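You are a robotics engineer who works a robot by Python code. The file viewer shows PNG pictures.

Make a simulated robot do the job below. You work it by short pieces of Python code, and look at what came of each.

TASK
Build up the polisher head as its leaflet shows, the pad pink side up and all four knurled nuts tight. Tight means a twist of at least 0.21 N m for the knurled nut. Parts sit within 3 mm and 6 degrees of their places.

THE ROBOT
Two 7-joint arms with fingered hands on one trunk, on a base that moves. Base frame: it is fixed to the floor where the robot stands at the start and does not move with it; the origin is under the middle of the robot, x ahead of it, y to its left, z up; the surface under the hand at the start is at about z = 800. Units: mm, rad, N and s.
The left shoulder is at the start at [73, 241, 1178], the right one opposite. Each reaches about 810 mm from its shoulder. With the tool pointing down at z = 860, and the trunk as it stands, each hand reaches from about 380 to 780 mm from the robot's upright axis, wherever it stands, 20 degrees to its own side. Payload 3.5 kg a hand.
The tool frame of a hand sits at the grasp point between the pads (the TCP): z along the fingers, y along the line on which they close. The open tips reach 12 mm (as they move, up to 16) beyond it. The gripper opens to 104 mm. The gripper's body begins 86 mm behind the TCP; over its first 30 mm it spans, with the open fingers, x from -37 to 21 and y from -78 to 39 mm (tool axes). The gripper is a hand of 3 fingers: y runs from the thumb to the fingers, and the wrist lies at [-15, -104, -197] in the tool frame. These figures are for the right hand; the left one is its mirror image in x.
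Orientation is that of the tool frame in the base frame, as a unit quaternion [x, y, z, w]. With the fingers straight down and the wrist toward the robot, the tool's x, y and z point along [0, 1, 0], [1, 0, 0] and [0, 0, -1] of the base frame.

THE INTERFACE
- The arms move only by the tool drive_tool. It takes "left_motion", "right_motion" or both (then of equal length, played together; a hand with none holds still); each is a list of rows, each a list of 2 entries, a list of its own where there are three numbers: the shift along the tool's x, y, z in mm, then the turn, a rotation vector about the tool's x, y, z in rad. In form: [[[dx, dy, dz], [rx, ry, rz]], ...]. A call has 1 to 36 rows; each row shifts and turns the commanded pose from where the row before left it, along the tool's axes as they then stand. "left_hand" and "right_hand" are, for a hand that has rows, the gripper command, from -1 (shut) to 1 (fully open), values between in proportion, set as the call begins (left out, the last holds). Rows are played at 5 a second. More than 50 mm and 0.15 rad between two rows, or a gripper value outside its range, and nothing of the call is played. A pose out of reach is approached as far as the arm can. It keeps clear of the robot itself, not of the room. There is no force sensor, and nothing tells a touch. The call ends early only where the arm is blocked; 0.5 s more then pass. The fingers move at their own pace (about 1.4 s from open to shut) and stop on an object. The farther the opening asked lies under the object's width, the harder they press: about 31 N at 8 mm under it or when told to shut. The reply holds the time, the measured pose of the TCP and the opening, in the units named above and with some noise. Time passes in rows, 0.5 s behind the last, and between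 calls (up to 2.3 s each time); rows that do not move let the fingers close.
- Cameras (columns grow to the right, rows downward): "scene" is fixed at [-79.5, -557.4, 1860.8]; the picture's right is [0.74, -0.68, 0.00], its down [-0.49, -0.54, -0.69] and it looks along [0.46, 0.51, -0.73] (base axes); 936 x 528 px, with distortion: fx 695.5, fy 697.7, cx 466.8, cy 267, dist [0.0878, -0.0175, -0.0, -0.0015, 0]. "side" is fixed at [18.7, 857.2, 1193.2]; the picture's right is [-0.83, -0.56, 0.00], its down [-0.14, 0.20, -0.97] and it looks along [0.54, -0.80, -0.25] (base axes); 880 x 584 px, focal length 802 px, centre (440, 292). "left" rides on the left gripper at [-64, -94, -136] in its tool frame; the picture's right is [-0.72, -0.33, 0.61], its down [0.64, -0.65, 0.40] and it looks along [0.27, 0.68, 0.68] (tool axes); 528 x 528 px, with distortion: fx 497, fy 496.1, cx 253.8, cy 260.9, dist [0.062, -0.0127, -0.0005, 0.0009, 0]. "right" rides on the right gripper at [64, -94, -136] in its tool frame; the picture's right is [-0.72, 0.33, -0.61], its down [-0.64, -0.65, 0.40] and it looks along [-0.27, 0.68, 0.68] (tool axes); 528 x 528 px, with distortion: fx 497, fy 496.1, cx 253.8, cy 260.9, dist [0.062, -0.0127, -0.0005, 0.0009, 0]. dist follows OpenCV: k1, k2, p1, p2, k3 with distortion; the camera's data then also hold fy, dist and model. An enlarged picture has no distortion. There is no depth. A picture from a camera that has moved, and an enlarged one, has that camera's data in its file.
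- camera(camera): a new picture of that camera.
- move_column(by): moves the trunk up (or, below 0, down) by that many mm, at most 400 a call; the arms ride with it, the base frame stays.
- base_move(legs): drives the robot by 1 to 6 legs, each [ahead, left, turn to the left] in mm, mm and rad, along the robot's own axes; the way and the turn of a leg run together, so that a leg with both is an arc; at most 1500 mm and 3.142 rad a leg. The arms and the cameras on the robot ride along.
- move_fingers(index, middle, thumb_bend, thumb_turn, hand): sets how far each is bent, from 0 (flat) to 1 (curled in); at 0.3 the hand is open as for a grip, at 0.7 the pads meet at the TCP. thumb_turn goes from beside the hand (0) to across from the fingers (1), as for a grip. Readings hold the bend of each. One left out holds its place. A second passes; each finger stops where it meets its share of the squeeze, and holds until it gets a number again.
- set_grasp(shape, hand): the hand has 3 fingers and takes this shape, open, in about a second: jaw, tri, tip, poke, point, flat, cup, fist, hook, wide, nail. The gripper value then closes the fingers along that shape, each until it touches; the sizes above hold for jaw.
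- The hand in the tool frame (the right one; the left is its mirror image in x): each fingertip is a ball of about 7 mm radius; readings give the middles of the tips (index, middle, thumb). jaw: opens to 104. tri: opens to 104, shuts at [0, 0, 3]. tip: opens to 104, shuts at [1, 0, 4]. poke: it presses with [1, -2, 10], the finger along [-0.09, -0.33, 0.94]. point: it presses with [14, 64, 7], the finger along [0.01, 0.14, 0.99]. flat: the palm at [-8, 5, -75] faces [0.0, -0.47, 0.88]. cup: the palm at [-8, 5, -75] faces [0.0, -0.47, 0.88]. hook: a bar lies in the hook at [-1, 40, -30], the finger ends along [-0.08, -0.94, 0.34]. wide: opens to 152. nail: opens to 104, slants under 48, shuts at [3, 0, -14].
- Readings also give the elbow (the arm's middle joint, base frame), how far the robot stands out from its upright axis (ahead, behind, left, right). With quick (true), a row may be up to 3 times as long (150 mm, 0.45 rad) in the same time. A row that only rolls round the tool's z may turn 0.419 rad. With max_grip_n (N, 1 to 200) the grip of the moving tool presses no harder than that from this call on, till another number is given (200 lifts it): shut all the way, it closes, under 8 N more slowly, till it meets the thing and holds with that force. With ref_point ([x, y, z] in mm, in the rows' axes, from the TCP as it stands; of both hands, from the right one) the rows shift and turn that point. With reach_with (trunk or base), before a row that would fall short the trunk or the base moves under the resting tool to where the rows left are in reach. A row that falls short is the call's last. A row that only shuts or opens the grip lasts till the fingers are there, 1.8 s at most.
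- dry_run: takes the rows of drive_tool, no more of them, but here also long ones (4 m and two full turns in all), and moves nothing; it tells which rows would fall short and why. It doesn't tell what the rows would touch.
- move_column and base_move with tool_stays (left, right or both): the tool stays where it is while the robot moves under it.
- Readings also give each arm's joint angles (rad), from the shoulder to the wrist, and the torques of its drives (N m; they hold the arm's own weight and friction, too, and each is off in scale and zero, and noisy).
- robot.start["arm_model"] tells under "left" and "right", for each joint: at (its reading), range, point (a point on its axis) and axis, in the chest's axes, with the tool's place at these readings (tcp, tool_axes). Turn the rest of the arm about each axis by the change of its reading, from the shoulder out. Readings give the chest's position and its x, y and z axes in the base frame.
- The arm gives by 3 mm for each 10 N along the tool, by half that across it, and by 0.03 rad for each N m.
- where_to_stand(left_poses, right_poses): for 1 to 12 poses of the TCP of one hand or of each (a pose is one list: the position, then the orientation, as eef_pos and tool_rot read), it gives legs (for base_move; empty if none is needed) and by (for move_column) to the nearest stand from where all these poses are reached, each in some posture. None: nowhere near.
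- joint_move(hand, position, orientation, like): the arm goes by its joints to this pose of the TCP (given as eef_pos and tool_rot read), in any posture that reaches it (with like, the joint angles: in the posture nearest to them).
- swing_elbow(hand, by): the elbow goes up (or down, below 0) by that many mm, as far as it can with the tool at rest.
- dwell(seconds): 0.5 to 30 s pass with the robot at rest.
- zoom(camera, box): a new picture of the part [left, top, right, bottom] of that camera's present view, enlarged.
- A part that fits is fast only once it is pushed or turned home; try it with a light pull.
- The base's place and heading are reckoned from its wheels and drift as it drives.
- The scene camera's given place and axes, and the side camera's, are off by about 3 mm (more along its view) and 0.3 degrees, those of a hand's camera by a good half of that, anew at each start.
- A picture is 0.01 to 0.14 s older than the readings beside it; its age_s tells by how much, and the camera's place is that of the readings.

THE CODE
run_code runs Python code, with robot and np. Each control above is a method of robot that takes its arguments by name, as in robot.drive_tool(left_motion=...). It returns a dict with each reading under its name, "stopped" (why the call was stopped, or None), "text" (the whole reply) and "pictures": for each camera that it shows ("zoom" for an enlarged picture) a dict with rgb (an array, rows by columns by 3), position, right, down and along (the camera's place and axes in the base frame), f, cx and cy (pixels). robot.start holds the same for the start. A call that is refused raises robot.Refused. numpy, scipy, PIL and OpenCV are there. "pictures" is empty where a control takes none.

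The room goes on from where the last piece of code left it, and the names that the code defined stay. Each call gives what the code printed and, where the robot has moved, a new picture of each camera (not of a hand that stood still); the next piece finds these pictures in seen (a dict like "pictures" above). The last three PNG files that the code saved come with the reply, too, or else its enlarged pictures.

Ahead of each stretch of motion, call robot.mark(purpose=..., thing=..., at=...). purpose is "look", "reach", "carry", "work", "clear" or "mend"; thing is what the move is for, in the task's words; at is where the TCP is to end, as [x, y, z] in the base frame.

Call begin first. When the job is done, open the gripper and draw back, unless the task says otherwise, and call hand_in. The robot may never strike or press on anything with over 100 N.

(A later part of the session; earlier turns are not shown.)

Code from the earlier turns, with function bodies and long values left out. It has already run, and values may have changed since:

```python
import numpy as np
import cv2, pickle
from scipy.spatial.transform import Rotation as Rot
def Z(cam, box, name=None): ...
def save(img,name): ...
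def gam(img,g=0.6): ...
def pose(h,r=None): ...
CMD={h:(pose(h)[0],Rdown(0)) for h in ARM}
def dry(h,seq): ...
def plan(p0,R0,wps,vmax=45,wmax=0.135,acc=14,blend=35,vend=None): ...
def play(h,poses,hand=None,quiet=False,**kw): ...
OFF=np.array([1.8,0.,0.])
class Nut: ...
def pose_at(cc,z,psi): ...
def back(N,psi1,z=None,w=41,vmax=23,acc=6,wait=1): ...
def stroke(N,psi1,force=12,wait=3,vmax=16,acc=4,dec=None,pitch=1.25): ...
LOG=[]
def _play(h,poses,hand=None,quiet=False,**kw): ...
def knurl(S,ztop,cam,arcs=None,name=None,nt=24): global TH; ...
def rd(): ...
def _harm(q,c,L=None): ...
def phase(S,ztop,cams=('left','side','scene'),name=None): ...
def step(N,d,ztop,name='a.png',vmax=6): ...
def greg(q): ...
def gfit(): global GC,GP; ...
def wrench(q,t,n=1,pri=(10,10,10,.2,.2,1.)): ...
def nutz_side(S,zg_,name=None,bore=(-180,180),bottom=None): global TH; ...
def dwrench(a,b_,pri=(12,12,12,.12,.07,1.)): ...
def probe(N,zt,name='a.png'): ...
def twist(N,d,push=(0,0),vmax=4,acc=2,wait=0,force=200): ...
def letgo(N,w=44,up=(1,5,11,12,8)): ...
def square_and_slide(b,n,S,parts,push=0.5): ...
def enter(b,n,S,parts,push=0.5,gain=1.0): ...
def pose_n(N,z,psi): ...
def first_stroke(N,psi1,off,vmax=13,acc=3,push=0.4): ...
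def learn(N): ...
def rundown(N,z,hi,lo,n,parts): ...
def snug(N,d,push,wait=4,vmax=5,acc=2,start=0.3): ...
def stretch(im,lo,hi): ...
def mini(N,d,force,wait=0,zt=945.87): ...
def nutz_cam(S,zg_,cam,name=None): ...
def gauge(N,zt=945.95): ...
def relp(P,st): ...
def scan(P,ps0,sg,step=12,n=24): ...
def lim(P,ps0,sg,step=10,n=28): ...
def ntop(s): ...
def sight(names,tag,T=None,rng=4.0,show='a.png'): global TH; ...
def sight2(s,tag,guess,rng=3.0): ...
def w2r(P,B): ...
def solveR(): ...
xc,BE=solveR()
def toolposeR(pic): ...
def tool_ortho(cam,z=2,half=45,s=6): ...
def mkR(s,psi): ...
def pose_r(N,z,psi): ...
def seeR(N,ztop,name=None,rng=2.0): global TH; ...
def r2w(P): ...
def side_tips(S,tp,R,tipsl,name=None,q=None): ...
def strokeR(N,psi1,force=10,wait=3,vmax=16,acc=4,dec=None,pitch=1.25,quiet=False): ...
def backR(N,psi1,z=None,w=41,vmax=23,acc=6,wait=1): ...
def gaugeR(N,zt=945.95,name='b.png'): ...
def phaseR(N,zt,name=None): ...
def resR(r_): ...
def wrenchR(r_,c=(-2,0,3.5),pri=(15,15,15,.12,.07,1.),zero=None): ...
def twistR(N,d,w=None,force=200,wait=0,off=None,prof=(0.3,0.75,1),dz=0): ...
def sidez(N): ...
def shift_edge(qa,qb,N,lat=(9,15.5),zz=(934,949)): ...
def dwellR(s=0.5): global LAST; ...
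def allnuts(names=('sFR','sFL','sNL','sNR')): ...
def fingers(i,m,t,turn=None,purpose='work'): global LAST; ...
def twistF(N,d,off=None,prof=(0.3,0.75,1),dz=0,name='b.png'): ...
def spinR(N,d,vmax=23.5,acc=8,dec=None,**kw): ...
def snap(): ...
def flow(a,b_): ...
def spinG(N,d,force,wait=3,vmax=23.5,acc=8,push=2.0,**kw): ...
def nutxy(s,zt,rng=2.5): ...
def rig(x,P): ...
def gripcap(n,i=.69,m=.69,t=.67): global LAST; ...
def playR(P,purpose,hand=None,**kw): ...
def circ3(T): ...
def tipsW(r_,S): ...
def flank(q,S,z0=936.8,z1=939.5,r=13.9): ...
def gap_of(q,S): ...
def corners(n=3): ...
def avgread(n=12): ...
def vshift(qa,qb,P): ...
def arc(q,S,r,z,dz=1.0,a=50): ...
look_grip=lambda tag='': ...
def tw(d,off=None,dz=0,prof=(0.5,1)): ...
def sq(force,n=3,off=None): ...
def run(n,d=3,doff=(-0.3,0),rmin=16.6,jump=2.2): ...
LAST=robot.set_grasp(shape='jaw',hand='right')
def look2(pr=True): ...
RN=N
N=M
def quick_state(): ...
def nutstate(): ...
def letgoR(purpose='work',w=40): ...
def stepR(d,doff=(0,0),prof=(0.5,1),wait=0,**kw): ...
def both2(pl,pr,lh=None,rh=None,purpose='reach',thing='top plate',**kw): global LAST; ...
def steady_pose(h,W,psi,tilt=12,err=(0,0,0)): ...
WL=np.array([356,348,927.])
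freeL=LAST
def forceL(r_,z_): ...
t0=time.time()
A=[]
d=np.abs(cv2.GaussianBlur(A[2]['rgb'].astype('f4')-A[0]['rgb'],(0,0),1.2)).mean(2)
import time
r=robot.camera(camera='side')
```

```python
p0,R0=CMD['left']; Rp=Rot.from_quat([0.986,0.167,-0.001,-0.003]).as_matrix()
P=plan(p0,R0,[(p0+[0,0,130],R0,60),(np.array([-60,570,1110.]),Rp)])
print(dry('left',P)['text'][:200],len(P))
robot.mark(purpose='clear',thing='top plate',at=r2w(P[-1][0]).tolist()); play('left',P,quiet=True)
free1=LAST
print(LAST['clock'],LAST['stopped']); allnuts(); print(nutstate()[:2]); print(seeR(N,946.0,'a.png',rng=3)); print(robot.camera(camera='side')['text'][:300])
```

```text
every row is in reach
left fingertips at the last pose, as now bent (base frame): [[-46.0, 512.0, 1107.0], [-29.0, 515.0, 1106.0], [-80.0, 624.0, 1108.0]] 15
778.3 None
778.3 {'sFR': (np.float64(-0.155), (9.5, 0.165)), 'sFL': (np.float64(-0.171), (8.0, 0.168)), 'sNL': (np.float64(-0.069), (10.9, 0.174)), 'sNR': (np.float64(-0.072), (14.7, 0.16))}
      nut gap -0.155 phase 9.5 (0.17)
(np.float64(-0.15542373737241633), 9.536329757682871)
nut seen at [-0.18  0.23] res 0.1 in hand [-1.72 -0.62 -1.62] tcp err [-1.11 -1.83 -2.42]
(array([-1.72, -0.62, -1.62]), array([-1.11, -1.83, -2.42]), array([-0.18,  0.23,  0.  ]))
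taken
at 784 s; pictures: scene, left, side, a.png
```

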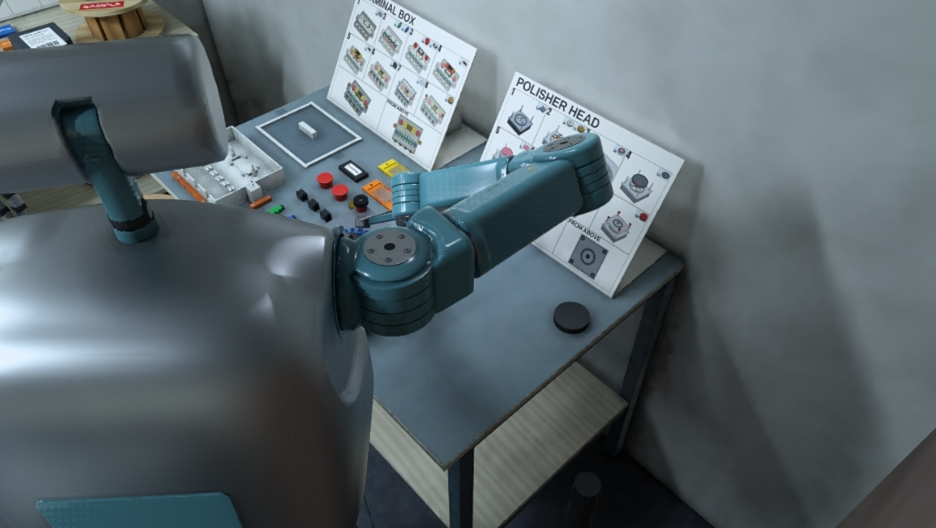

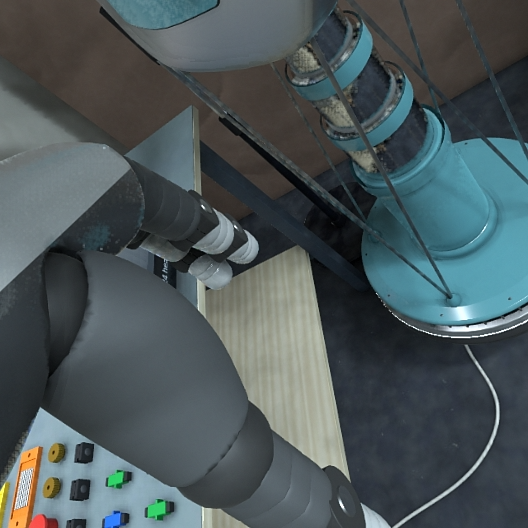

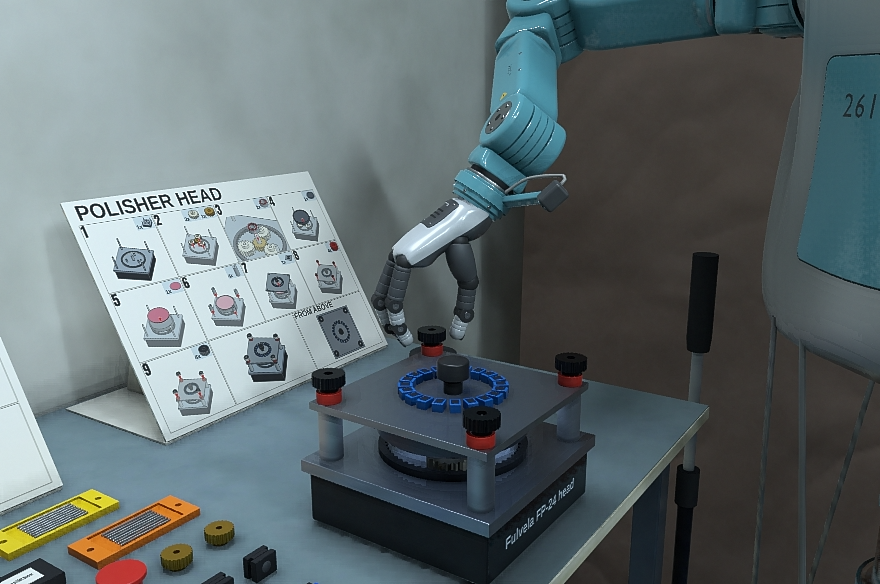

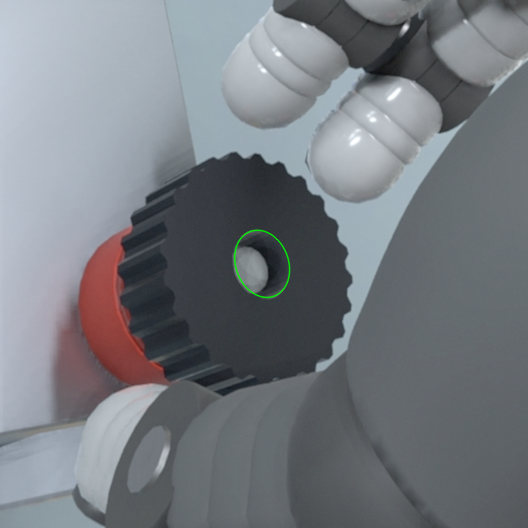

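```python
for i,l in enumerate(LOG[:60]):
    T=np.array(l['left_fingertips']); c_,r_=circ3(T)
    if l['left_gripper_width']<30: print(i,l['clock'],l['left_shape'],l.get('hand'),l['left_eef_pos'],'w',l['left_gripper_width'],T.tolist(),c_,r_)
print(LOG[0]['clock'])
```

```text
1 331.0 jaw -1 [478.7, 194.4, 946.2] w 20.4 [[-5.2, 16.6, 3.9], [10.3, 16.9, 2.7], [-1.5, -18.2, 2.6]] [ 2.9 -0.1] 18.6
3 342.7 jaw -1 [479.1, 194.0, 945.2] w 22.1 [[-6.8, 15.9, 4.1], [10.6, 15.7, 3.1], [-2.1, -18.5, 2.7]] [ 1.7 -0.5] 18.4
5 351.4 jaw -1 [477.9, 188.0, 943.5] w 17.5 [[-8.4, 15.2, 2.4], [11.8, 17.2, 3.9], [-0.8, -16.4, 3.0]] [3.2 1.3] 18.1
6 352.9 jaw -1 [476.3, 190.3, 944.4] w 17.1 [[-7.4, 15.1, 2.6], [11.8, 17.2, 3.9], [-0.8, -16.4, 3.0]] [3.9 1. ] 18.0
7 354.0 jaw -1 [475.8, 192.3, 945.1] w 17.0 [[-7.4, 15.1, 2.6], [11.9, 17.1, 3.7], [-0.8, -16.5, 2.5]] [3.8 1. ] 18.1
8 355.2 jaw -1 [476.5, 190.5, 943.9] w 17.1 [[-7.6, 14.1, 3.4], [10.3, 17.5, 3.2], [-0.8, -16.5, 2.5]] [4.2 0.7] 17.9
9 356.9 jaw -1 [475.2, 191.7, 943.4] w 17.1 [[-7.6, 14.1, 3.4], [10.5, 17.2, 4.8], [-0.8, -16.5, 2.5]] [4.  0.6] 17.8
10 358.5 jaw -1 [477.3, 192.8, 944.6] w 17.1 [[-6.7, 15.4, 3.2], [10.2, 15.8, 2.6], [-4.2, -17.4, 2.6]] [ 2.1 -0.4] 18.1
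11 359.7 jaw -1 [477.4, 193.2, 944.5] w 17.3 [[-6.7, 15.4, 3.2], [10.2, 15.8, 2.6], [-4.2, -17.4, 2.6]] [ 2.1 -0.4] 18.1
12 361.2 jaw -1 [476.6, 195.2, 943.8] w 17.3 [[-6.4, 14.4, 2.8], [10.2, 15.8, 2.6], [-4.2, -17.4, 2.6]] [ 3.3 -0.9] 18.1
13 363.1 jaw -1 [479.0, 197.6, 943.2] w 17.0 [[-7.8, 12.4, 2.9], [13.5, 17.2, 3.9], [-4.9, -15.8, 2.5]] [ 6.3 -0.4] 19.0
16 371.3 jaw -1 [479.6, 190.7, 944.9] w 18.1 [[-4.3, 16.3, 3.3], [11.7, 14.4, 2.8], [-5.1, -17.6, 2.3]] [ 1.8 -0.8] 18.2
17 372.6 jaw -1 [478.6, 189.9, 943.7] w 17.3 [[-9.0, 12.7, 2.0], [12.4, 16.2, 4.0], [-5.2, -15.0, 2.7]] [4.  0.4] 17.9
18 373.8 jaw -1 [476.9, 181.7, 942.6] w 16.6 [[-5.8, 4.8, 0.0], [9.8, 18.4, 4.3], [-1.1, -14.7, 0.7]] [13. -1.] 19.6
22 381.0 jaw -1 [305.2, 67.0, 811.4] w 19.4 [[-6.2, 14.5, 4.4], [10.9, 15.7, 4.2], [0.0, -18.8, 3.2]] [ 3.5 -0.9] 18.2
23 384.5 jaw None [478.7, 349.3, 960.6] w 18.2 [[-6.1, 14.4, 4.0], [10.9, 15.7, 4.2], [0.0, -18.8, 3.2]] [ 3.6 -1. ] 18.2
24 385.4 jaw None [481.7, 348.7, 959.0] w 19.0 [[-6.1, 14.4, 4.0], [12.3, 14.6, 3.1], [0.8, -19.8, 3.6]] [ 3.3 -1.5] 18.5
25 387.2 jaw None [480.7, 347.7, 947.6] w 19.0 [[-6.1, 14.4, 4.0], [11.3, 16.1, 3.2], [0.0, -18.8, 2.2]] [ 4.2 -0.9] 18.4
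26 391.0 jaw None [477.0, 356.5, 946.9] w 17.5 [[-6.1, 14.4, 4.0], [11.1, 14.5, 3.0], [-0.6, -18.9, 2.9]] [ 2.6 -1.3] 17.9
28 402.3 jaw -1 [477.7, 354.1, 945.8] w 20.7 [[-5.8, 16.1, 2.4], [11.4, 17.2, 3.5], [-2.5, -18.1, 3.2]] [ 3.9 -0.2] 19.0
30 414.1 jaw -1 [479.5, 353.3, 944.8] w 19.9 [[-6.6, 17.6, 3.7], [10.7, 16.3, 3.8], [-1.4, -17.6, 2.5]] [0.8 0.7] 18.4
32 424.9 jaw -1 [478.7, 354.8, 943.9] w 21.2 [[-5.8, 17.6, 4.7], [11.1, 18.4, 4.0], [-1.3, -16.6, 3.0]] [3.4 1.4] 18.6
34 435.8 jaw -1 [478.5, 349.7, 941.0] w 18.2 [[-5.5, 15.3, 2.9], [10.7, 15.4, 3.9], [-3.6, -15.5, 1.7]] [2.7 0.3] 17.1
35 437.5 jaw -1 [483.5, 343.3, 944.0] w 7.1 [[-6.0, 7.9, 2.1], [9.3, 8.4, 3.6], [-8.5, 6.8, -5.7]] [  2.4 -14.6] 24.0
37 442.0 jaw -1 [478.4, 352.1, 943.6] w 18.3 [[-5.6, 15.8, 3.5], [11.4, 16.4, 3.0], [-4.6, -17.5, 1.8]] [ 3.5 -0.6] 18.7
38 443.1 jaw -1 [480.0, 344.8, 944.1] w 13.6 [[-1.7, 11.2, 1.9], [12.8, 11.6, 3.4], [-5.8, -9.4, 0.3]] [ 5.9 -1. ] 14.4
40 449.6 jaw -1 [480.9, 350.2, 942.6] w 16.2 [[-0.4, 15.4, 2.8], [11.6, 13.0, 2.5], [-6.6, -17.0, 2.0]] [ 2.4 -1.9] 17.5
42 453.6 jaw -1 [480.6, 350.6, 943.2] w 20.7 [[-5.7, 16.5, 4.1], [11.1, 16.9, 4.1], [-0.4, -18.1, 1.9]] [3.1 0.1] 18.6
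43 454.5 jaw -1 [480.1, 350.9, 943.2] w 20.1 [[-5.7, 16.5, 4.1], [10.3, 16.2, 3.8], [-2.9, -18.5, 1.8]] [ 2.  -0.5] 18.7
44 455.6 jaw -1 [478.7, 349.6, 944.4] w 19.9 [[-5.7, 16.5, 4.1], [10.3, 16.2, 3.8], [-2.6, -16.6, 1.3]] [2.  0.5] 17.7
45 456.7 jaw -1 [478.5, 346.6, 944.8] w 15.5 [[-6.6, 9.3, 3.3], [10.4, 14.0, 4.3], [1.8, -14.3, 1.8]] [5.1 0.2] 14.8
46 457.3 jaw None [478.3, 346.1, 944.5] w 13.1 [[-6.9, 8.9, 2.1], [10.4, 14.0, 4.3], [-2.9, -11.7, 1.7]] [5.  0.5] 14.5
50 466.4 jaw -1 [340.2, 11.8, 812.0] w 22.4 [[-5.6, 18.3, 4.0], [11.0, 17.1, 4.1], [0.0, -18.8, 3.0]] [1.4 0.4] 19.2
51 470.0 jaw None [316.8, 349.8, 960.4] w 21.5 [[-5.6, 18.3, 4.0], [11.0, 17.1, 4.1], [0.0, -18.8, 3.0]] [1.4 0.4] 19.2
52 471.6 jaw None [316.6, 350.5, 947.4] w 21.4 [[-5.6, 18.3, 4.0], [11.0, 17.1, 4.1], [0.0, -18.8, 3.0]] [1.4 0.4] 19.2
53 475.9 jaw None [320.0, 353.4, 946.2] w 20.8 [[-5.6, 18.3, 4.0], [11.0, 17.1, 4.1], [0.4, -18.2, 2.4]] [1.5 0.7] 18.9
55 487.1 jaw -1 [320.4, 353.9, 947.4] w 17.1 [[-6.6, 17.0, 5.4], [11.5, 14.9, 5.3], [1.5, -18.9, 2.9]] [ 0.6 -0.2] 18.7
57 498.7 jaw -1 [318.9, 353.0, 944.2] w 19.8 [[-7.0, 17.2, 4.1], [10.5, 15.3, 4.0], [0.0, -19.1, 2.8]] [-0.  -0.3] 18.8
59 509.6 jaw -1 [315.9, 354.4, 946.7] w 16.0 [[-6.1, 11.6, 4.8], [11.5, 13.5, 2.9], [-3.8, -13.2, 2.1]] [4.1 0. ] 15.4
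324.7
at 784 s; pictures: none, as the robot has not moved
```

```python
print(RN.__dict__)
FRN=N; N=RN
N.psi=45; N.off=np.array([-1.3,-0.8]); N.z=943
p0,R0=CMD['right']; a=pose_r(N,962,N.psi)
P=plan(p0,R0,[(p0+[0,0,24],R0,14),(a[0]+[0,0,8],a[1],14),a],vmax=40,acc=10)
playR(P,'reach',quiet=True); print(LAST['clock'],LAST['stopped'])
print(seeR(N,946.0,'a.png',rng=3))
```

```text
{'name': 'sNR', 'S': array([317.87, 192.65, 943.36]), 'Sr': array([313.92, 198.23]), 'psi': 22, 'off': array([-2.5, -0.8]), 'err': {178.0: array([ 1.2, -0.2, -2.6]), 50.0: array([ 1.7, -0.7, -2.4]), -14.0: array([ 1.7, -0.5, -2.6])}, 'turned': 1882.5, 'z': 944.8}
788.4 None
nut seen at [-0.17  0.01] res 0.09 in hand [-2.69 -0.2  16.7 ] tcp err [ 0.09 -0.07 -1.73]
(array([-2.69, -0.2 , 16.7 ]), array([ 0.09, -0.07, -1.73]), array([-0.17,  0.01,  0.  ]))
at 789 s; pictures: scene, right, side, a.png
```

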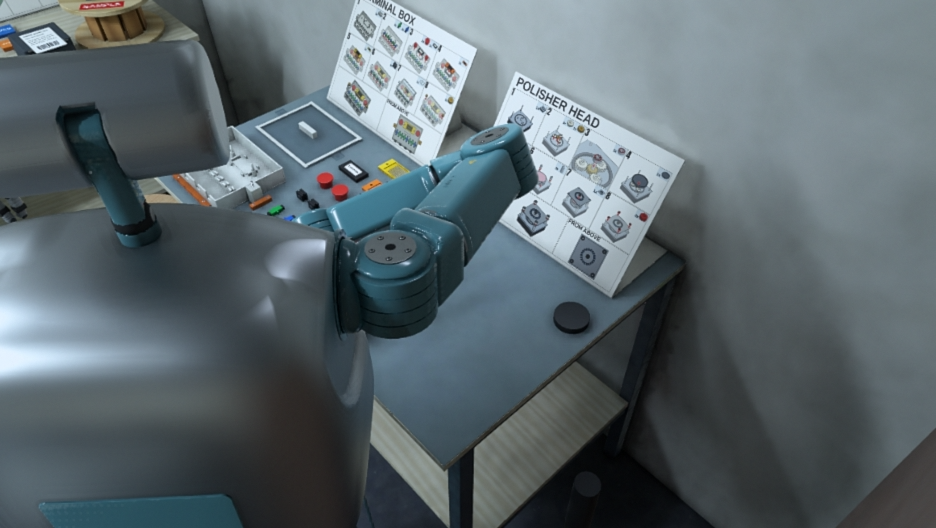

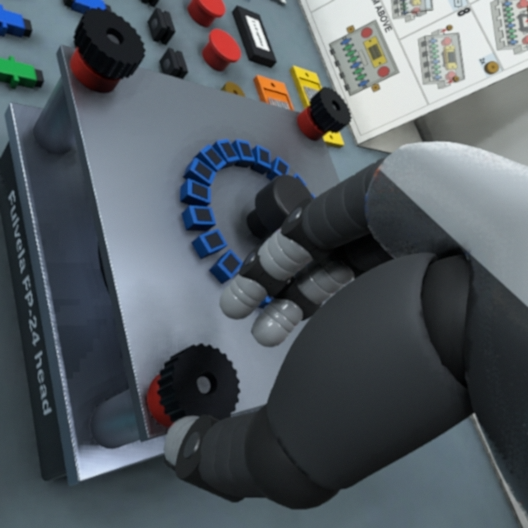

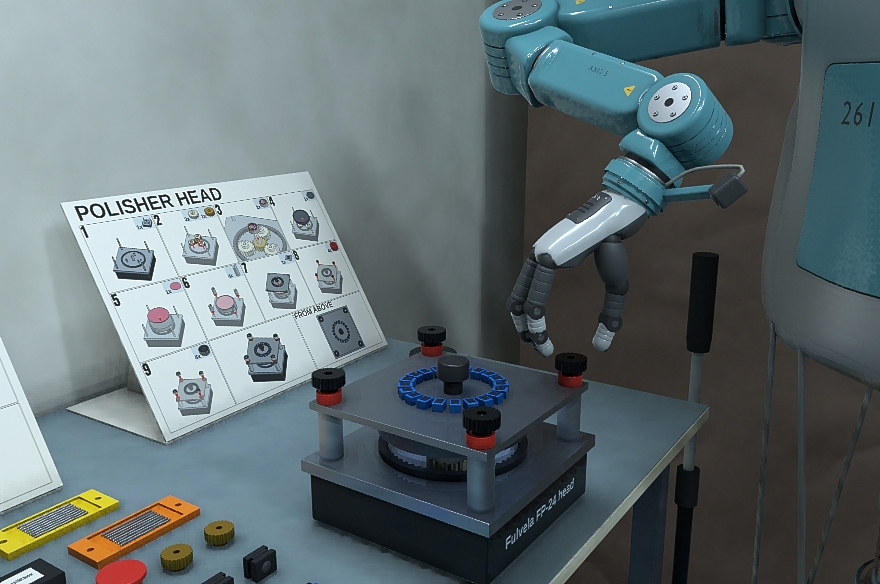

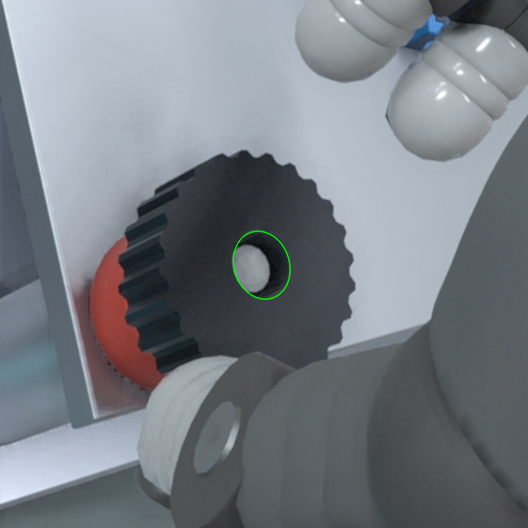

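```python
N.off=np.array([-0.4,-1.2]); N.z=942.6
p0,R0=CMD['right']; a=pose_r(N,N.z,N.psi)
playR(plan(p0,R0,[a],vmax=8,acc=4),'reach',quiet=True); free1=LAST; print(LAST['clock'],LAST['stopped'],LAST['right_fingertips'])
print(seeR(N,946.0,'a.png',rng=3)); s0=nutstate(); save(gam(s0[2]['rgb'],.7),'b.png')
```

```text
792.0 None [[5.7, 27.1, 5.1], [-11.5, 26.3, 4.4], [0.3, -29.1, 3.1]]
nut seen at [1.55 0.36] res 0.05 in hand [-1.27  0.35 -3.22] tcp err [ 1.54 -0.8  -2.24]
(array([-1.27,  0.35, -3.22]), array([ 1.54, -0.8 , -2.24]), array([1.55, 0.36, 0.  ]))
      nut gap -0.076 phase 14.7 (0.15)
at 794 s; pictures: scene, right, side, a.png, b.png
```

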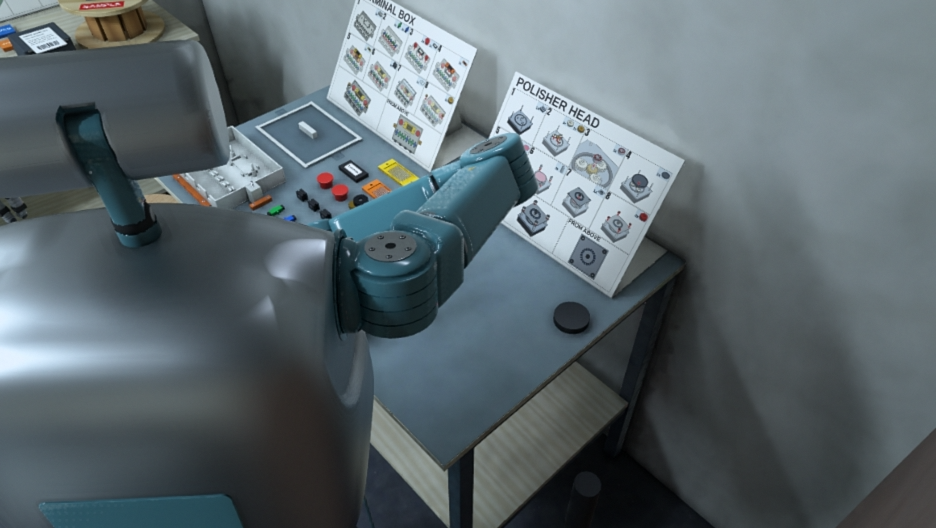

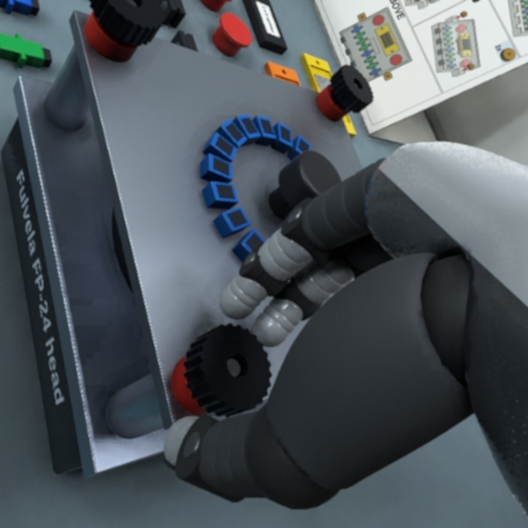

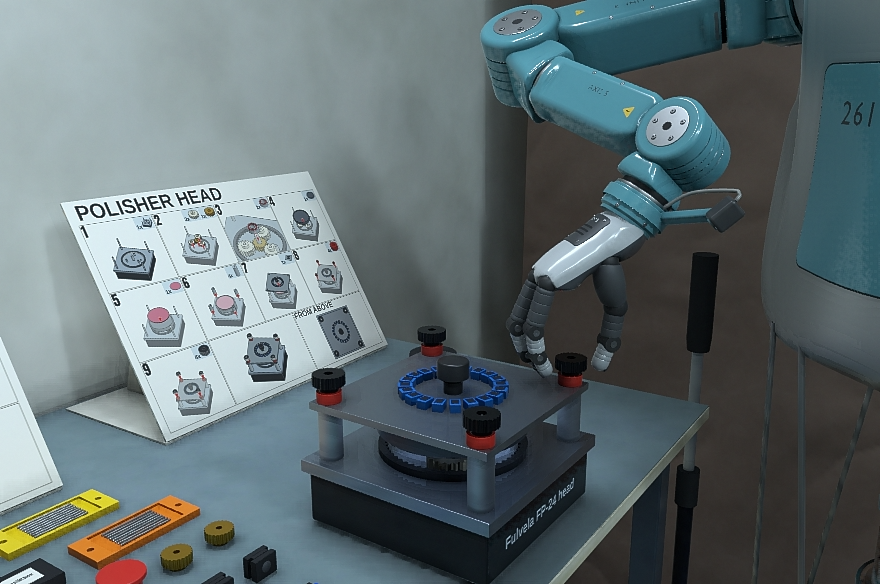

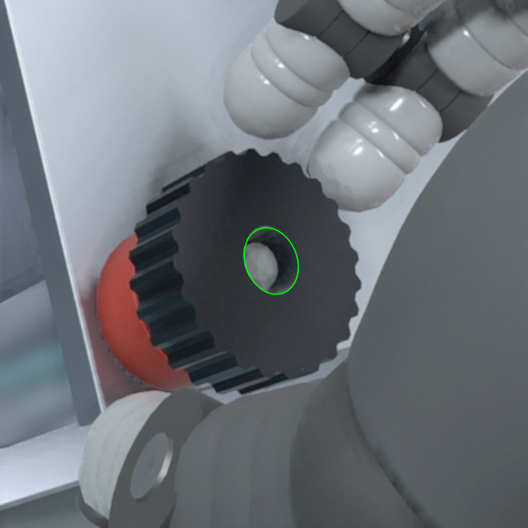

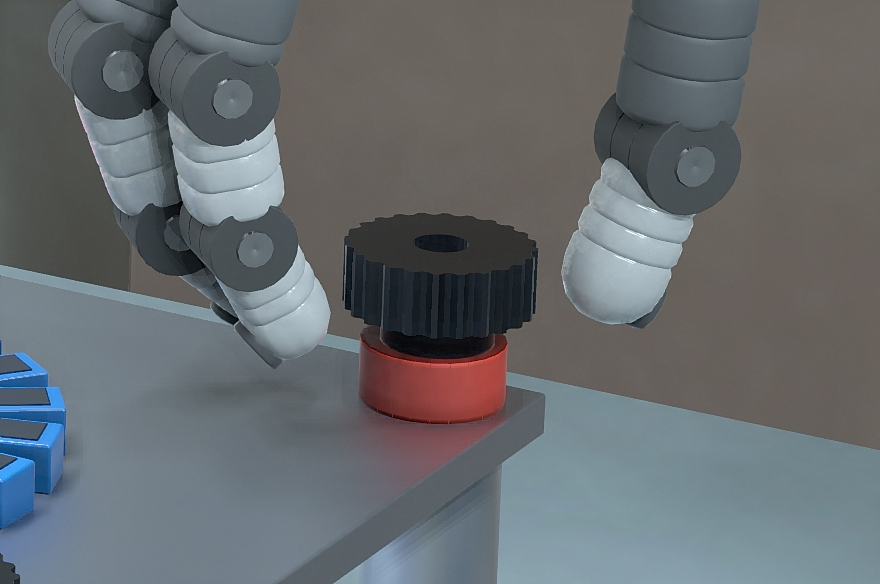

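```python
def okgrip(r_): return 17.0<r_<20.3
def guard(r_):
    if not okgrip(r_):
        letgoR(); print('LET GO'); return False
    return True
playR([CMD['right']]*3,'work',hand=-1,max_grip_n=10,quiet=True); w,c_,r_=quick_state()
if guard(r_):
    nutstate()
    playR([CMD['right']],'work',hand=-1,max_grip_n=24,quiet=True); w,c_,r_=quick_state()
    if guard(r_):
        s=nutstate(); save(gam(s[2]['rgb'],.7),'b.png'); print(seeR(N,946.0,'a.png',rng=3))
```

```text
798.3 psi 45 [0.67, 0.66, 0.63] [[6.1, 13.0, 3.1], [-10.6, 13.6, 3.3], [3.0, -14.8, 2.1]] w 17.0 | F [-3.2 -0.1  2. ] Mz -0.03 circle [-2.7 -0.1] 15.8
LET GO
at 800 s; pictures: scene, side
```

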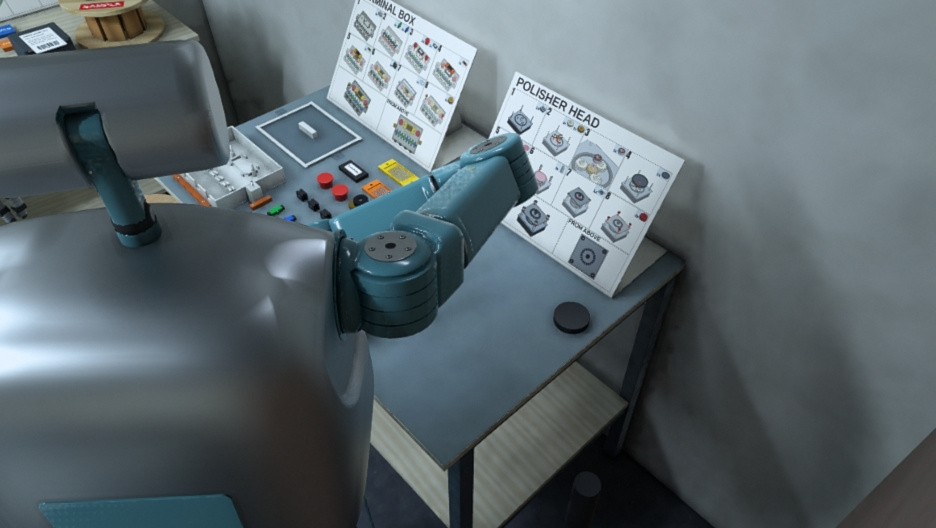

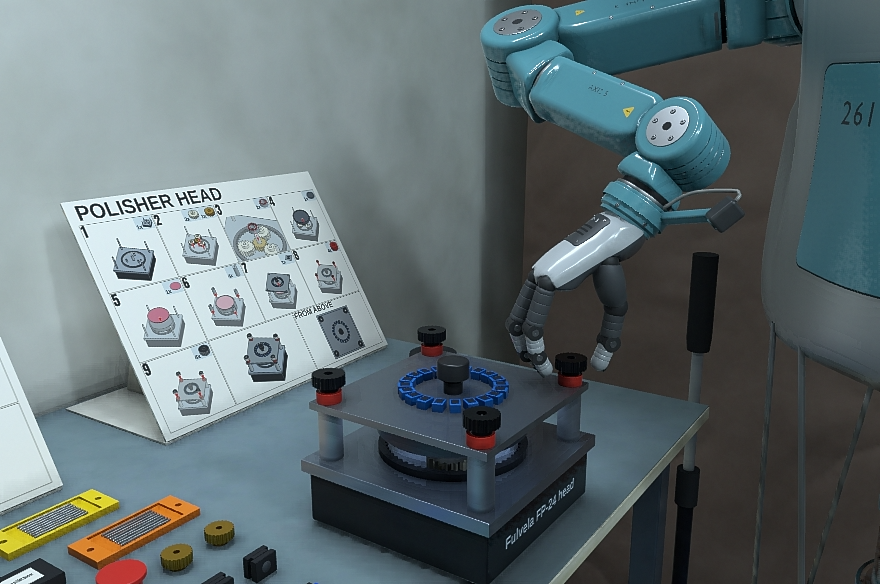

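```python
allnuts()
for i,l in list(enumerate(LOG))[60:108]:
    T=np.array(l['right_fingertips']); c_,r_=circ3(T); p=r2w(np.array(l['right_eef_pos']))
    TL=np.array(l['left_fingertips'])
    if l['left_gripper_width']<30: print('L',i,l['clock'],l.get('hand'),l['left_eef_pos'],'w',l['left_gripper_width'],TL.tolist(),*circ3(TL))
    elif l['right_gripper_width']<33: print('R',i,l['clock'],l['right_shape'],l.get('hand'),p.round(1),'w',l['right_gripper_width'],T.tolist(),c_,r_)
```

```text
799.8 {'sFR': (np.float64(-0.145), (9.6, 0.173)), 'sFL': (np.float64(-0.18), (8.2, 0.164)), 'sNL': (np.float64(-0.072), (10.9, 0.182)), 'sNR': (np.float64(-0.076), (0.1, 0.14))}
L 61 516.3 -1 [310.6, 347.3, 944.4] w 1.5 [[-4.2, 3.4, 3.6], [11.8, 6.3, 3.6], [-11.9, 6.1, -3.9]] [-0.2 27.1] 24.0
L 65 523.6 -1 [328.8, -34.7, 814.3] w 21.5 [[-6.2, 16.7, 4.2], [10.7, 16.9, 4.0], [0.0, -19.2, 3.1]] [ 2.5 -0.3] 19.1
L 66 526.5 None [317.4, 191.9, 963.2] w 20.9 [[-6.2, 16.7, 4.2], [10.7, 15.5, 4.4], [0.2, -18.7, 3.2]] [ 1.1 -0.3] 18.5
L 67 528.3 None [319.4, 194.2, 949.9] w 19.5 [[-6.0, 14.6, 3.3], [10.7, 13.8, 2.1], [0.0, -16.0, 2.7]] [1.7 0.2] 16.3
L 68 531.4 None [319.8, 191.7, 947.8] w 19.6 [[-6.2, 14.7, 4.0], [10.7, 13.8, 2.1], [0.0, -16.0, 2.7]] [1.5 0.3] 16.3
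R 71 551.8 jaw -1 [321.8 192.7 945. ] w 20.1 [[5.8, 16.2, 4.0], [-10.6, 15.1, 4.0], [-0.1, -19.7, 1.9]] [-1.3 -1.1] 18.7
R 73 565.3 jaw -1 [319.9 190.7 944.6] w 21.3 [[6.9, 16.3, 3.7], [-11.3, 14.0, 3.3], [-1.3, -18.9, 0.9]] [-0.2 -0.6] 18.3
R 75 578.2 jaw -1 [320.2 191.1 942.6] w 17.3 [[5.0, 15.8, 5.5], [-11.4, 14.2, 4.2], [-1.1, -21.0, 3.2]] [-1.5 -2. ] 19.0
R 77 587.4 jaw -1 [314.8 192.1 945.8] w 10.5 [[6.9, 7.3, 4.0], [-11.7, 14.1, 4.6], [-9.0, -15.4, 2.0]] [-6.4 -0.3] 15.3
R 79 592.3 jaw -1 [319.  194.3 946. ] w 7.7 [[7.6, 8.2, 5.4], [-12.1, 10.1, 5.3], [-3.1, -16.3, 2.6]] [-3.3 -1.6] 14.7
R 81 596.1 jaw -0.7115384615384616 [320.4 197.  952.5] w 12.8 [[5.7, 6.4, 1.0], [-11.2, 10.9, 1.8], [0.4, 3.2, -4.1]] [-1.7 12.6] 9.7
R 83 599.8 jaw -1 [318.9 192.5 947.1] w 12.5 [[6.6, 12.7, 2.9], [-12.0, 11.1, 4.1], [2.3, -15.0, 2.6]] [-1.7 -0.2] 15.3
R 84 600.4 jaw None [319.  192.5 946.9] w 13.4 [[7.6, 13.2, 4.3], [-12.0, 11.1, 4.1], [2.3, -15.0, 2.6]] [-0.9  0.2] 15.5
R 85 602.1 jaw None [318.3 193.5 944.9] w 12.7 [[8.1, 11.6, 3.8], [-12.0, 11.1, 4.1], [-1.3, -15.1, 3.2]] [-1.7  0. ] 15.1
R 86 609.0 jaw None [323.1 187.6 944.8] w 12.9 [[6.8, 15.7, 4.7], [-11.4, 6.1, 2.2], [1.5, -15.3, 1.8]] [3.3 0.4] 15.8
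R 89 613.5 jaw -1 [321.7 192.4 945.5] w 8.1 [[5.6, 14.2, 5.4], [-11.2, 11.4, 5.0], [-1.6, -18.5, 4.1]] [-0.4 -1.6] 16.9
R 91 620.1 fingers (0.63, 0.635, 0.615, None) [319.3 192.6 944.2] w 23.3 [[5.5, 16.8, 3.8], [-10.0, 16.1, 4.4], [0.9, -21.4, 2.4]] [-1.4 -1.7] 19.8
R 92 621.6 fingers (0.65, 0.65, 0.635, None) [320.1 192.8 943.7] w 18.3 [[6.0, 15.1, 4.8], [-11.1, 14.3, 3.9], [0.6, -17.7, 1.9]] [-1.8 -0.5] 17.4
R 93 623.0 fingers None [320.  193.6 943.1] w 18.1 [[7.2, 13.8, 4.1], [-10.2, 15.5, 3.8], [0.6, -17.8, 3.7]] [-3.  -0.6] 17.6
R 94 624.3 fingers None [320.5 192.8 943.4] w 18.3 [[5.0, 14.3, 5.5], [-10.5, 14.9, 4.1], [0.9, -18.3, 3.5]] [-3.4 -1.2] 17.6
R 96 629.6 fingers (0.655, 0.655, 0.64, None) [321.  192.5 944.4] w 17.4 [[6.3, 15.0, 3.4], [-11.2, 13.8, 4.1], [0.2, -16.7, 3.2]] [-1.5  0.1] 16.8
R 97 632.4 fingers None [319.5 195.2 942.6] w 16.0 [[6.6, 13.7, 4.3], [-9.5, 14.6, 5.7], [0.7, -16.2, 2.9]] [-2.2 -0.1] 16.4
R 98 633.4 fingers None [321.6 194.7 945.6] w 15.8 [[5.2, 13.4, 4.6], [-8.3, 15.8, 5.7], [-1.1, -16.3, 4.1]] [-4.2 -0.1] 16.5
R 100 635.5 fingers (0.665, 0.665, 0.55, None) [321.5 195.3 944.5] w 25.0 [[5.0, 12.8, 3.7], [-11.9, 12.9, 4.3], [-0.6, -27.2, 2.7]] [-3.6 -6.4] 21.0
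R 101 636.5 fingers None [321.3 187.8 943.7] w 26.2 [[5.5, 14.4, 4.0], [-11.4, 12.0, 3.2], [-0.6, -27.2, 2.7]] [-0.2 -6. ] 21.2
R 103 646.0 jaw -1 [326.7 192.7 943.1] w 3.6 [[7.0, 6.8, 1.9], [-11.3, 2.3, 2.9], [1.3, 10.9, -6.0]] [-1.3  1.2] 10.0
R 104 647.0 jaw -0.2692307692307693 [334.6 194.6 945. ] w 28.4 [[5.9, 25.8, 4.0], [-11.6, 26.4, 4.4], [-0.2, 3.5, -4.8]] [-3.2 16.3] 13.1
at 805 s; pictures: 3753_zoom.png, 3755_zoom.png, 3757_zoom.png
```

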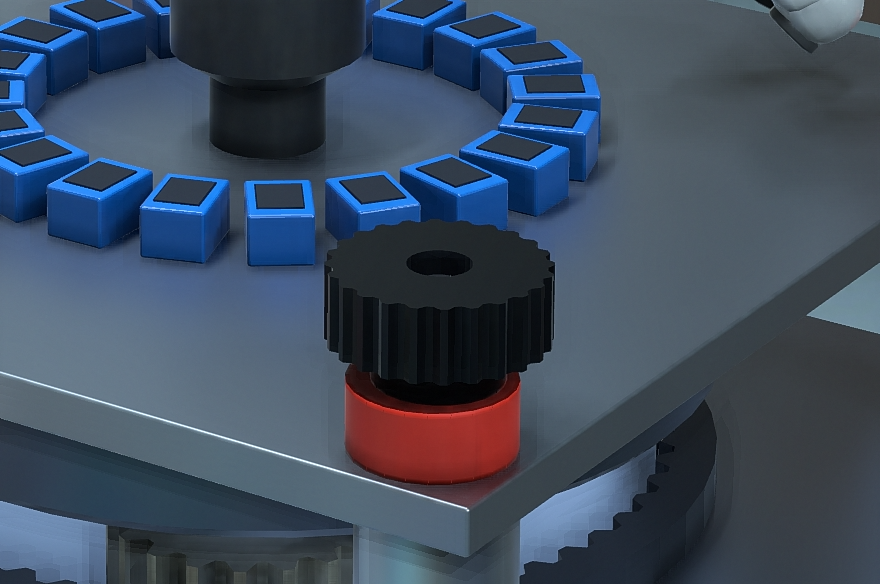

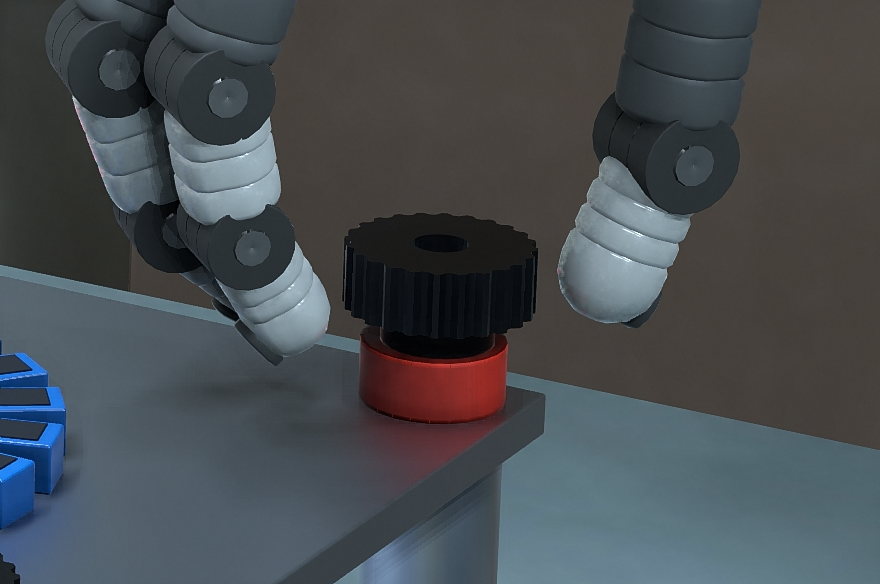

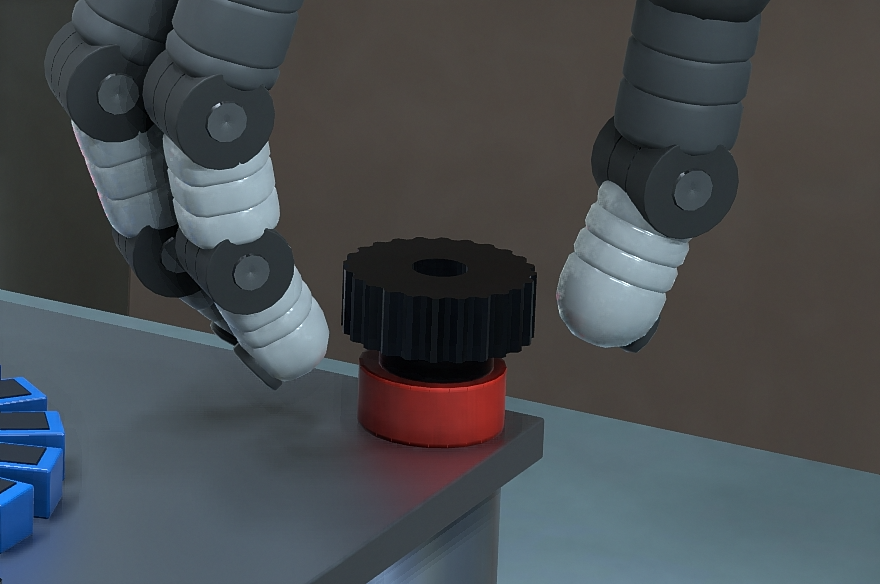

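```python
import os,glob
print(os.getcwd()); fs=sorted(glob.glob('*.png'),key=os.path.getmtime); print(len(fs),fs[:10],fs[-10:])
import collections
print(collections.Counter([f.split('_')[-1] for f in fs]).most_common(8))
```

```text
/workdir/runs/start0
7 ['r.png', 's.png', 'm.png', 'c.png', 'd.png', 'a.png', 'b.png'] ['r.png', 's.png', 'm.png', 'c.png', 'd.png', 'a.png', 'b.png']
[('r.png', 1), ('s.png', 1), ('m.png', 1), ('c.png', 1), ('d.png', 1), ('a.png', 1), ('b.png', 1)]
at 805 s; pictures: none, as the robot has not moved
```

```python
def squeeze(forces,n0=4):
    for k,f in enumerate(forces):
        playR([CMD['right']]*(n0 if k==0 else 1),'work',hand=-1,max_grip_n=f,quiet=True); print('force',f,end=' '); w,c_,r_=quick_state()
        if r_<17.0: letgoR(); print('LET GO'); return False
    return True
free1=LAST
if squeeze([5]):
    s=nutstate(); save(gam(s[2]['rgb'],.7),'b.png'); print(seeR(N,946.0,'a.png',rng=3))
```

```text
force 5 809.1 psi 45 [0.64, 0.63, 0.61] [[6.1, 14.9, 4.4], [-10.8, 17.0, 4.0], [0.9, -16.3, 2.8]] w 20.6 | F [-0.5  1.5  2.6] Mz -0.01 circle [-4.3  0.6] 17.7
      nut gap -0.127 phase 0.2 (0.07)
nut seen at [-0.11 -0.84] res 0.08 in hand [-1.58  0.38 -3.18] tcp err [-0.36 -1.82 -2.21]
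(array([-1.58,  0.38, -3.18]), array([-0.36, -1.82, -2.21]), array([-0.11, -0.84,  0.  ]))
at 810 s; pictures: scene, right, side, b.png, a.png
```

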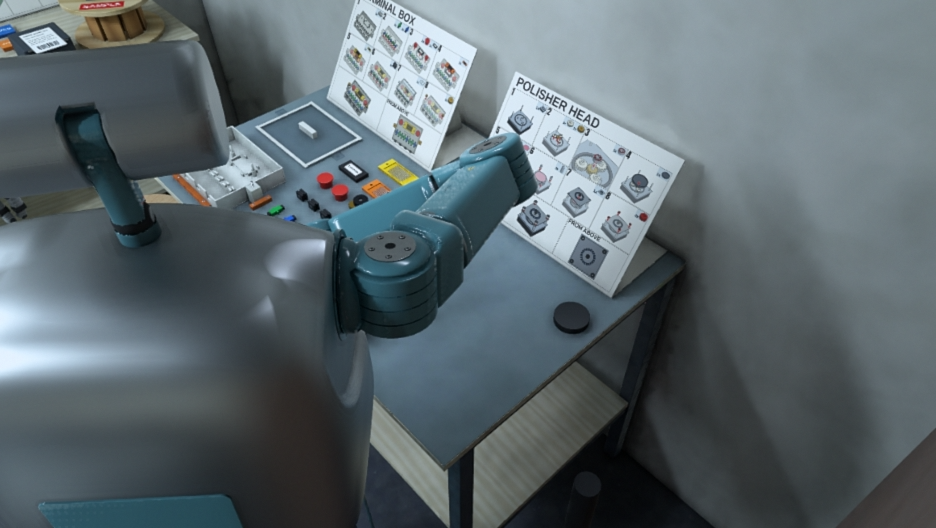

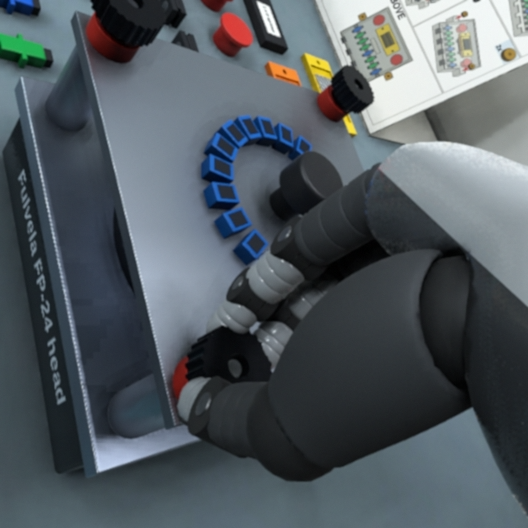

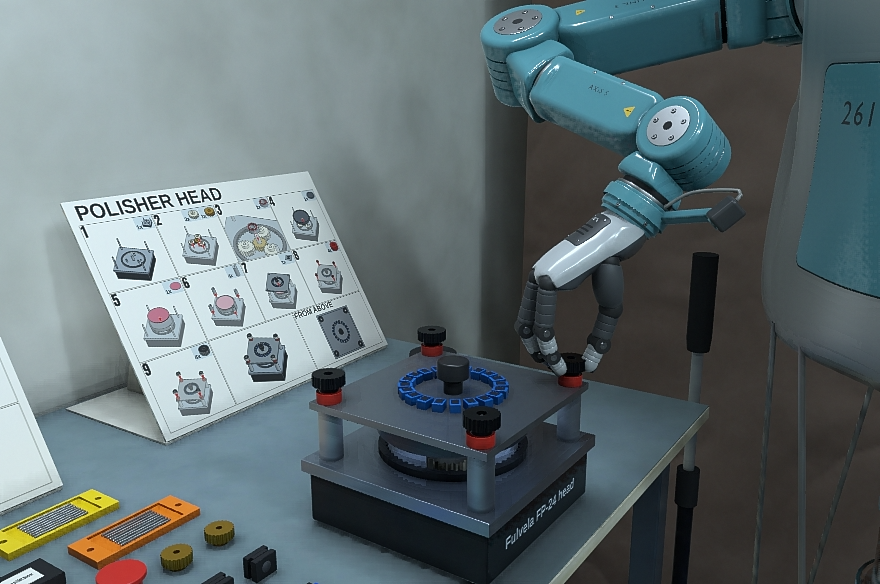

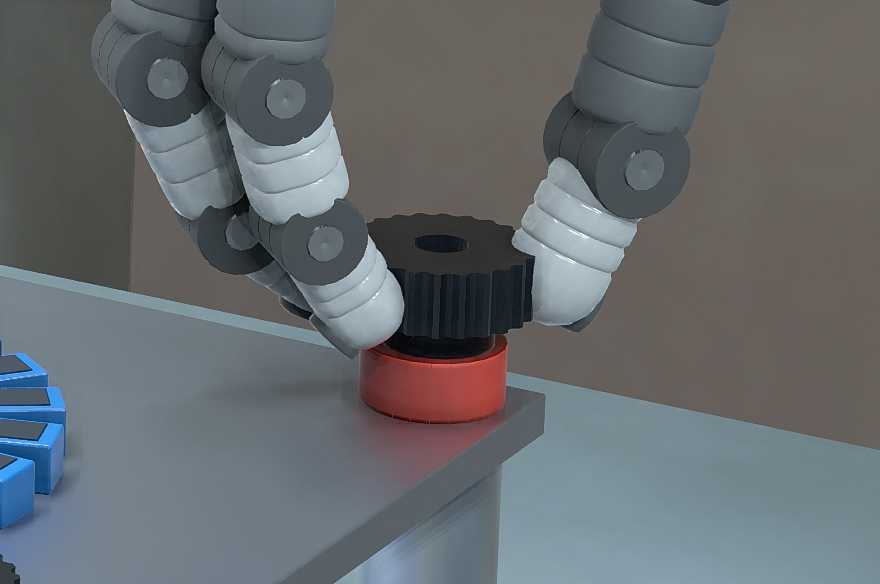

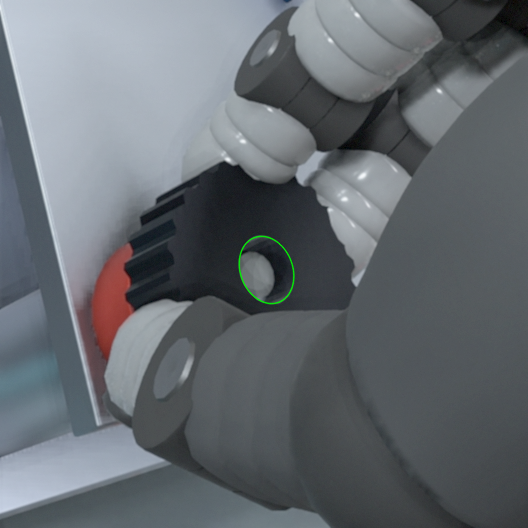

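```python
def gapb(r_=None):
    b=(LAST if r_ is None else r_)['right_bend']; return (59-129*((b[0]+b[1])/2-.3))+(60-130.7*(b[2]-.3))-14
def sunk():
    T=np.array(LAST['right_fingertips']); g=(T[0,1]+T[1,1])/2-T[2,1]-14
    m=(gapb()+LAST['right_gripper_width']+g)/3; print('      gaps: bend %.1f w %.1f tips %.1f mean %.1f'%(gapb(),LAST['right_gripper_width'],g,m)); return m<15.8
def squeeze(forces,n0=1):
    for k,f in enumerate(forces):
        playR([CMD['right']]*(n0 if k==0 else 1),'work',hand=-1,max_grip_n=f,quiet=True); print('force',f,end=' '); w,c_,r_=quick_state()
        if sunk(): letgoR(); print('LET GO'); return False
    return True
if squeeze([9,14,20]):
    s=nutstate(); save(gam(s[2]['rgb'],.7),'b.png'); print(seeR(N,946.0,'a.png',rng=3))
```

```text
force 9 813.0 psi 45 [0.66, 0.65, 0.64] [[6.3, 12.1, 3.5], [-10.5, 13.6, 2.8], [2.3, -15.3, 2.6]] w 15.5 | F [-3.9  1.1  2. ] Mz -0.02 circle [-3.3 -0.5] 15.8
      gaps: bend 14.8 w 15.5 tips 14.1 mean 14.8
LET GO
at 815 s; pictures: scene, right, side
```

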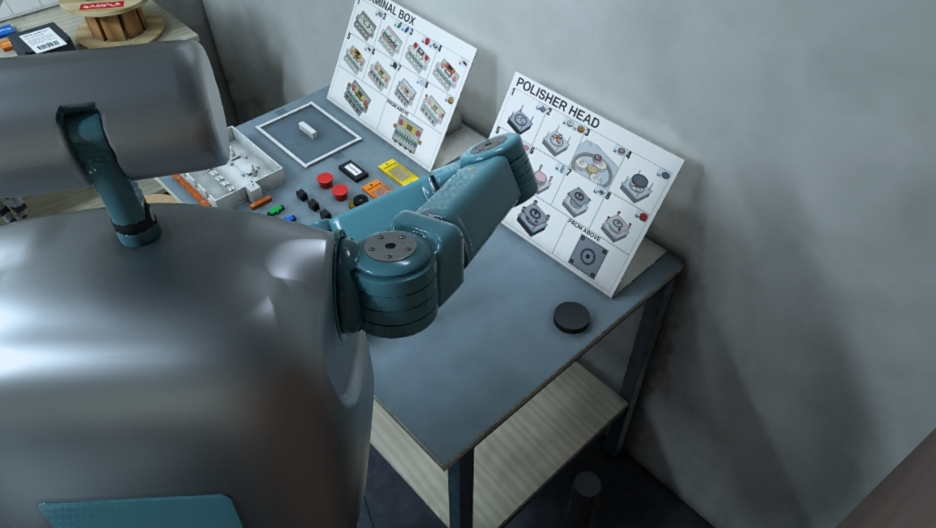

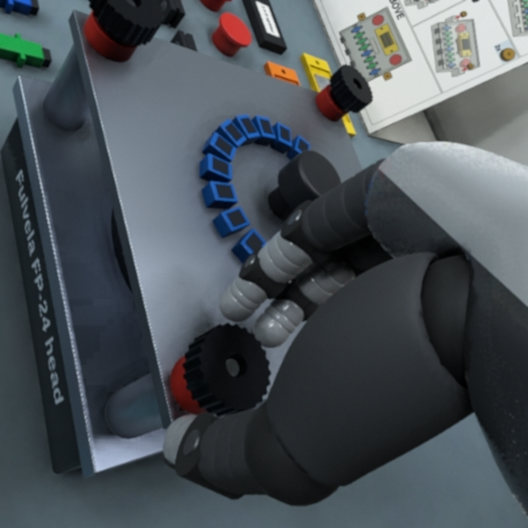

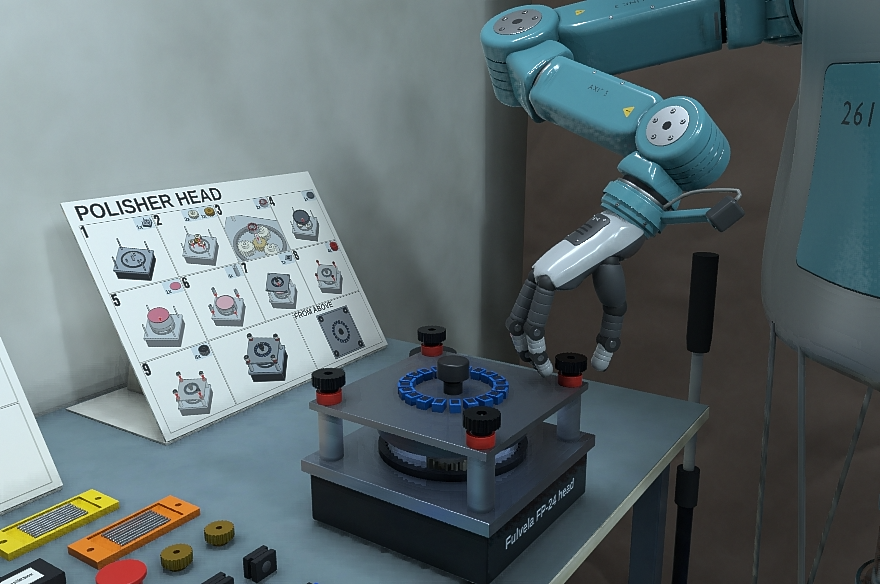

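```python
free1=LAST
playR([CMD['right']]*3,'work',hand=-1,max_grip_n=9,quiet=True); quick_state(); sunk()
s=nutstate(); save(gam(s[2]['rgb'],.6),'b.png')
s2=nutstate(); save(gam(s2[2]['rgb'],.6),'c.png')
d=np.abs(s[2]['rgb'].astype(float)-s2[2]['rgb'].astype(float)).mean(2); import cv2
d=cv2.GaussianBlur(d,(0,0),2); print('diff max',d.max(),'mean',d.mean())
r=robot.zoom(camera='right',box=[150,260,330,440]); save(gam(r['pictures']['zoom']['rgb'],.6),'a.png')
```

```text
818.7 psi 45 [0.66, 0.65, 0.63] [[6.1, 12.3, 4.5], [-10.9, 13.9, 2.7], [1.4, -14.9, 1.6]] w 15.2 | F [-3.3  0.6  4.1] Mz -0.00 circle [-3.6 -0. ] 15.7
      gaps: bend 16.1 w 15.2 tips 14.0 mean 15.1
      nut gap -0.184 phase 2.4 (0.08)
      nut gap -0.182 phase 3.2 (0.07)
diff max 85.61341654051554 mean 2.362676613707793
at 821 s; pictures: scene, right, side, b.png, c.png, a.png
```

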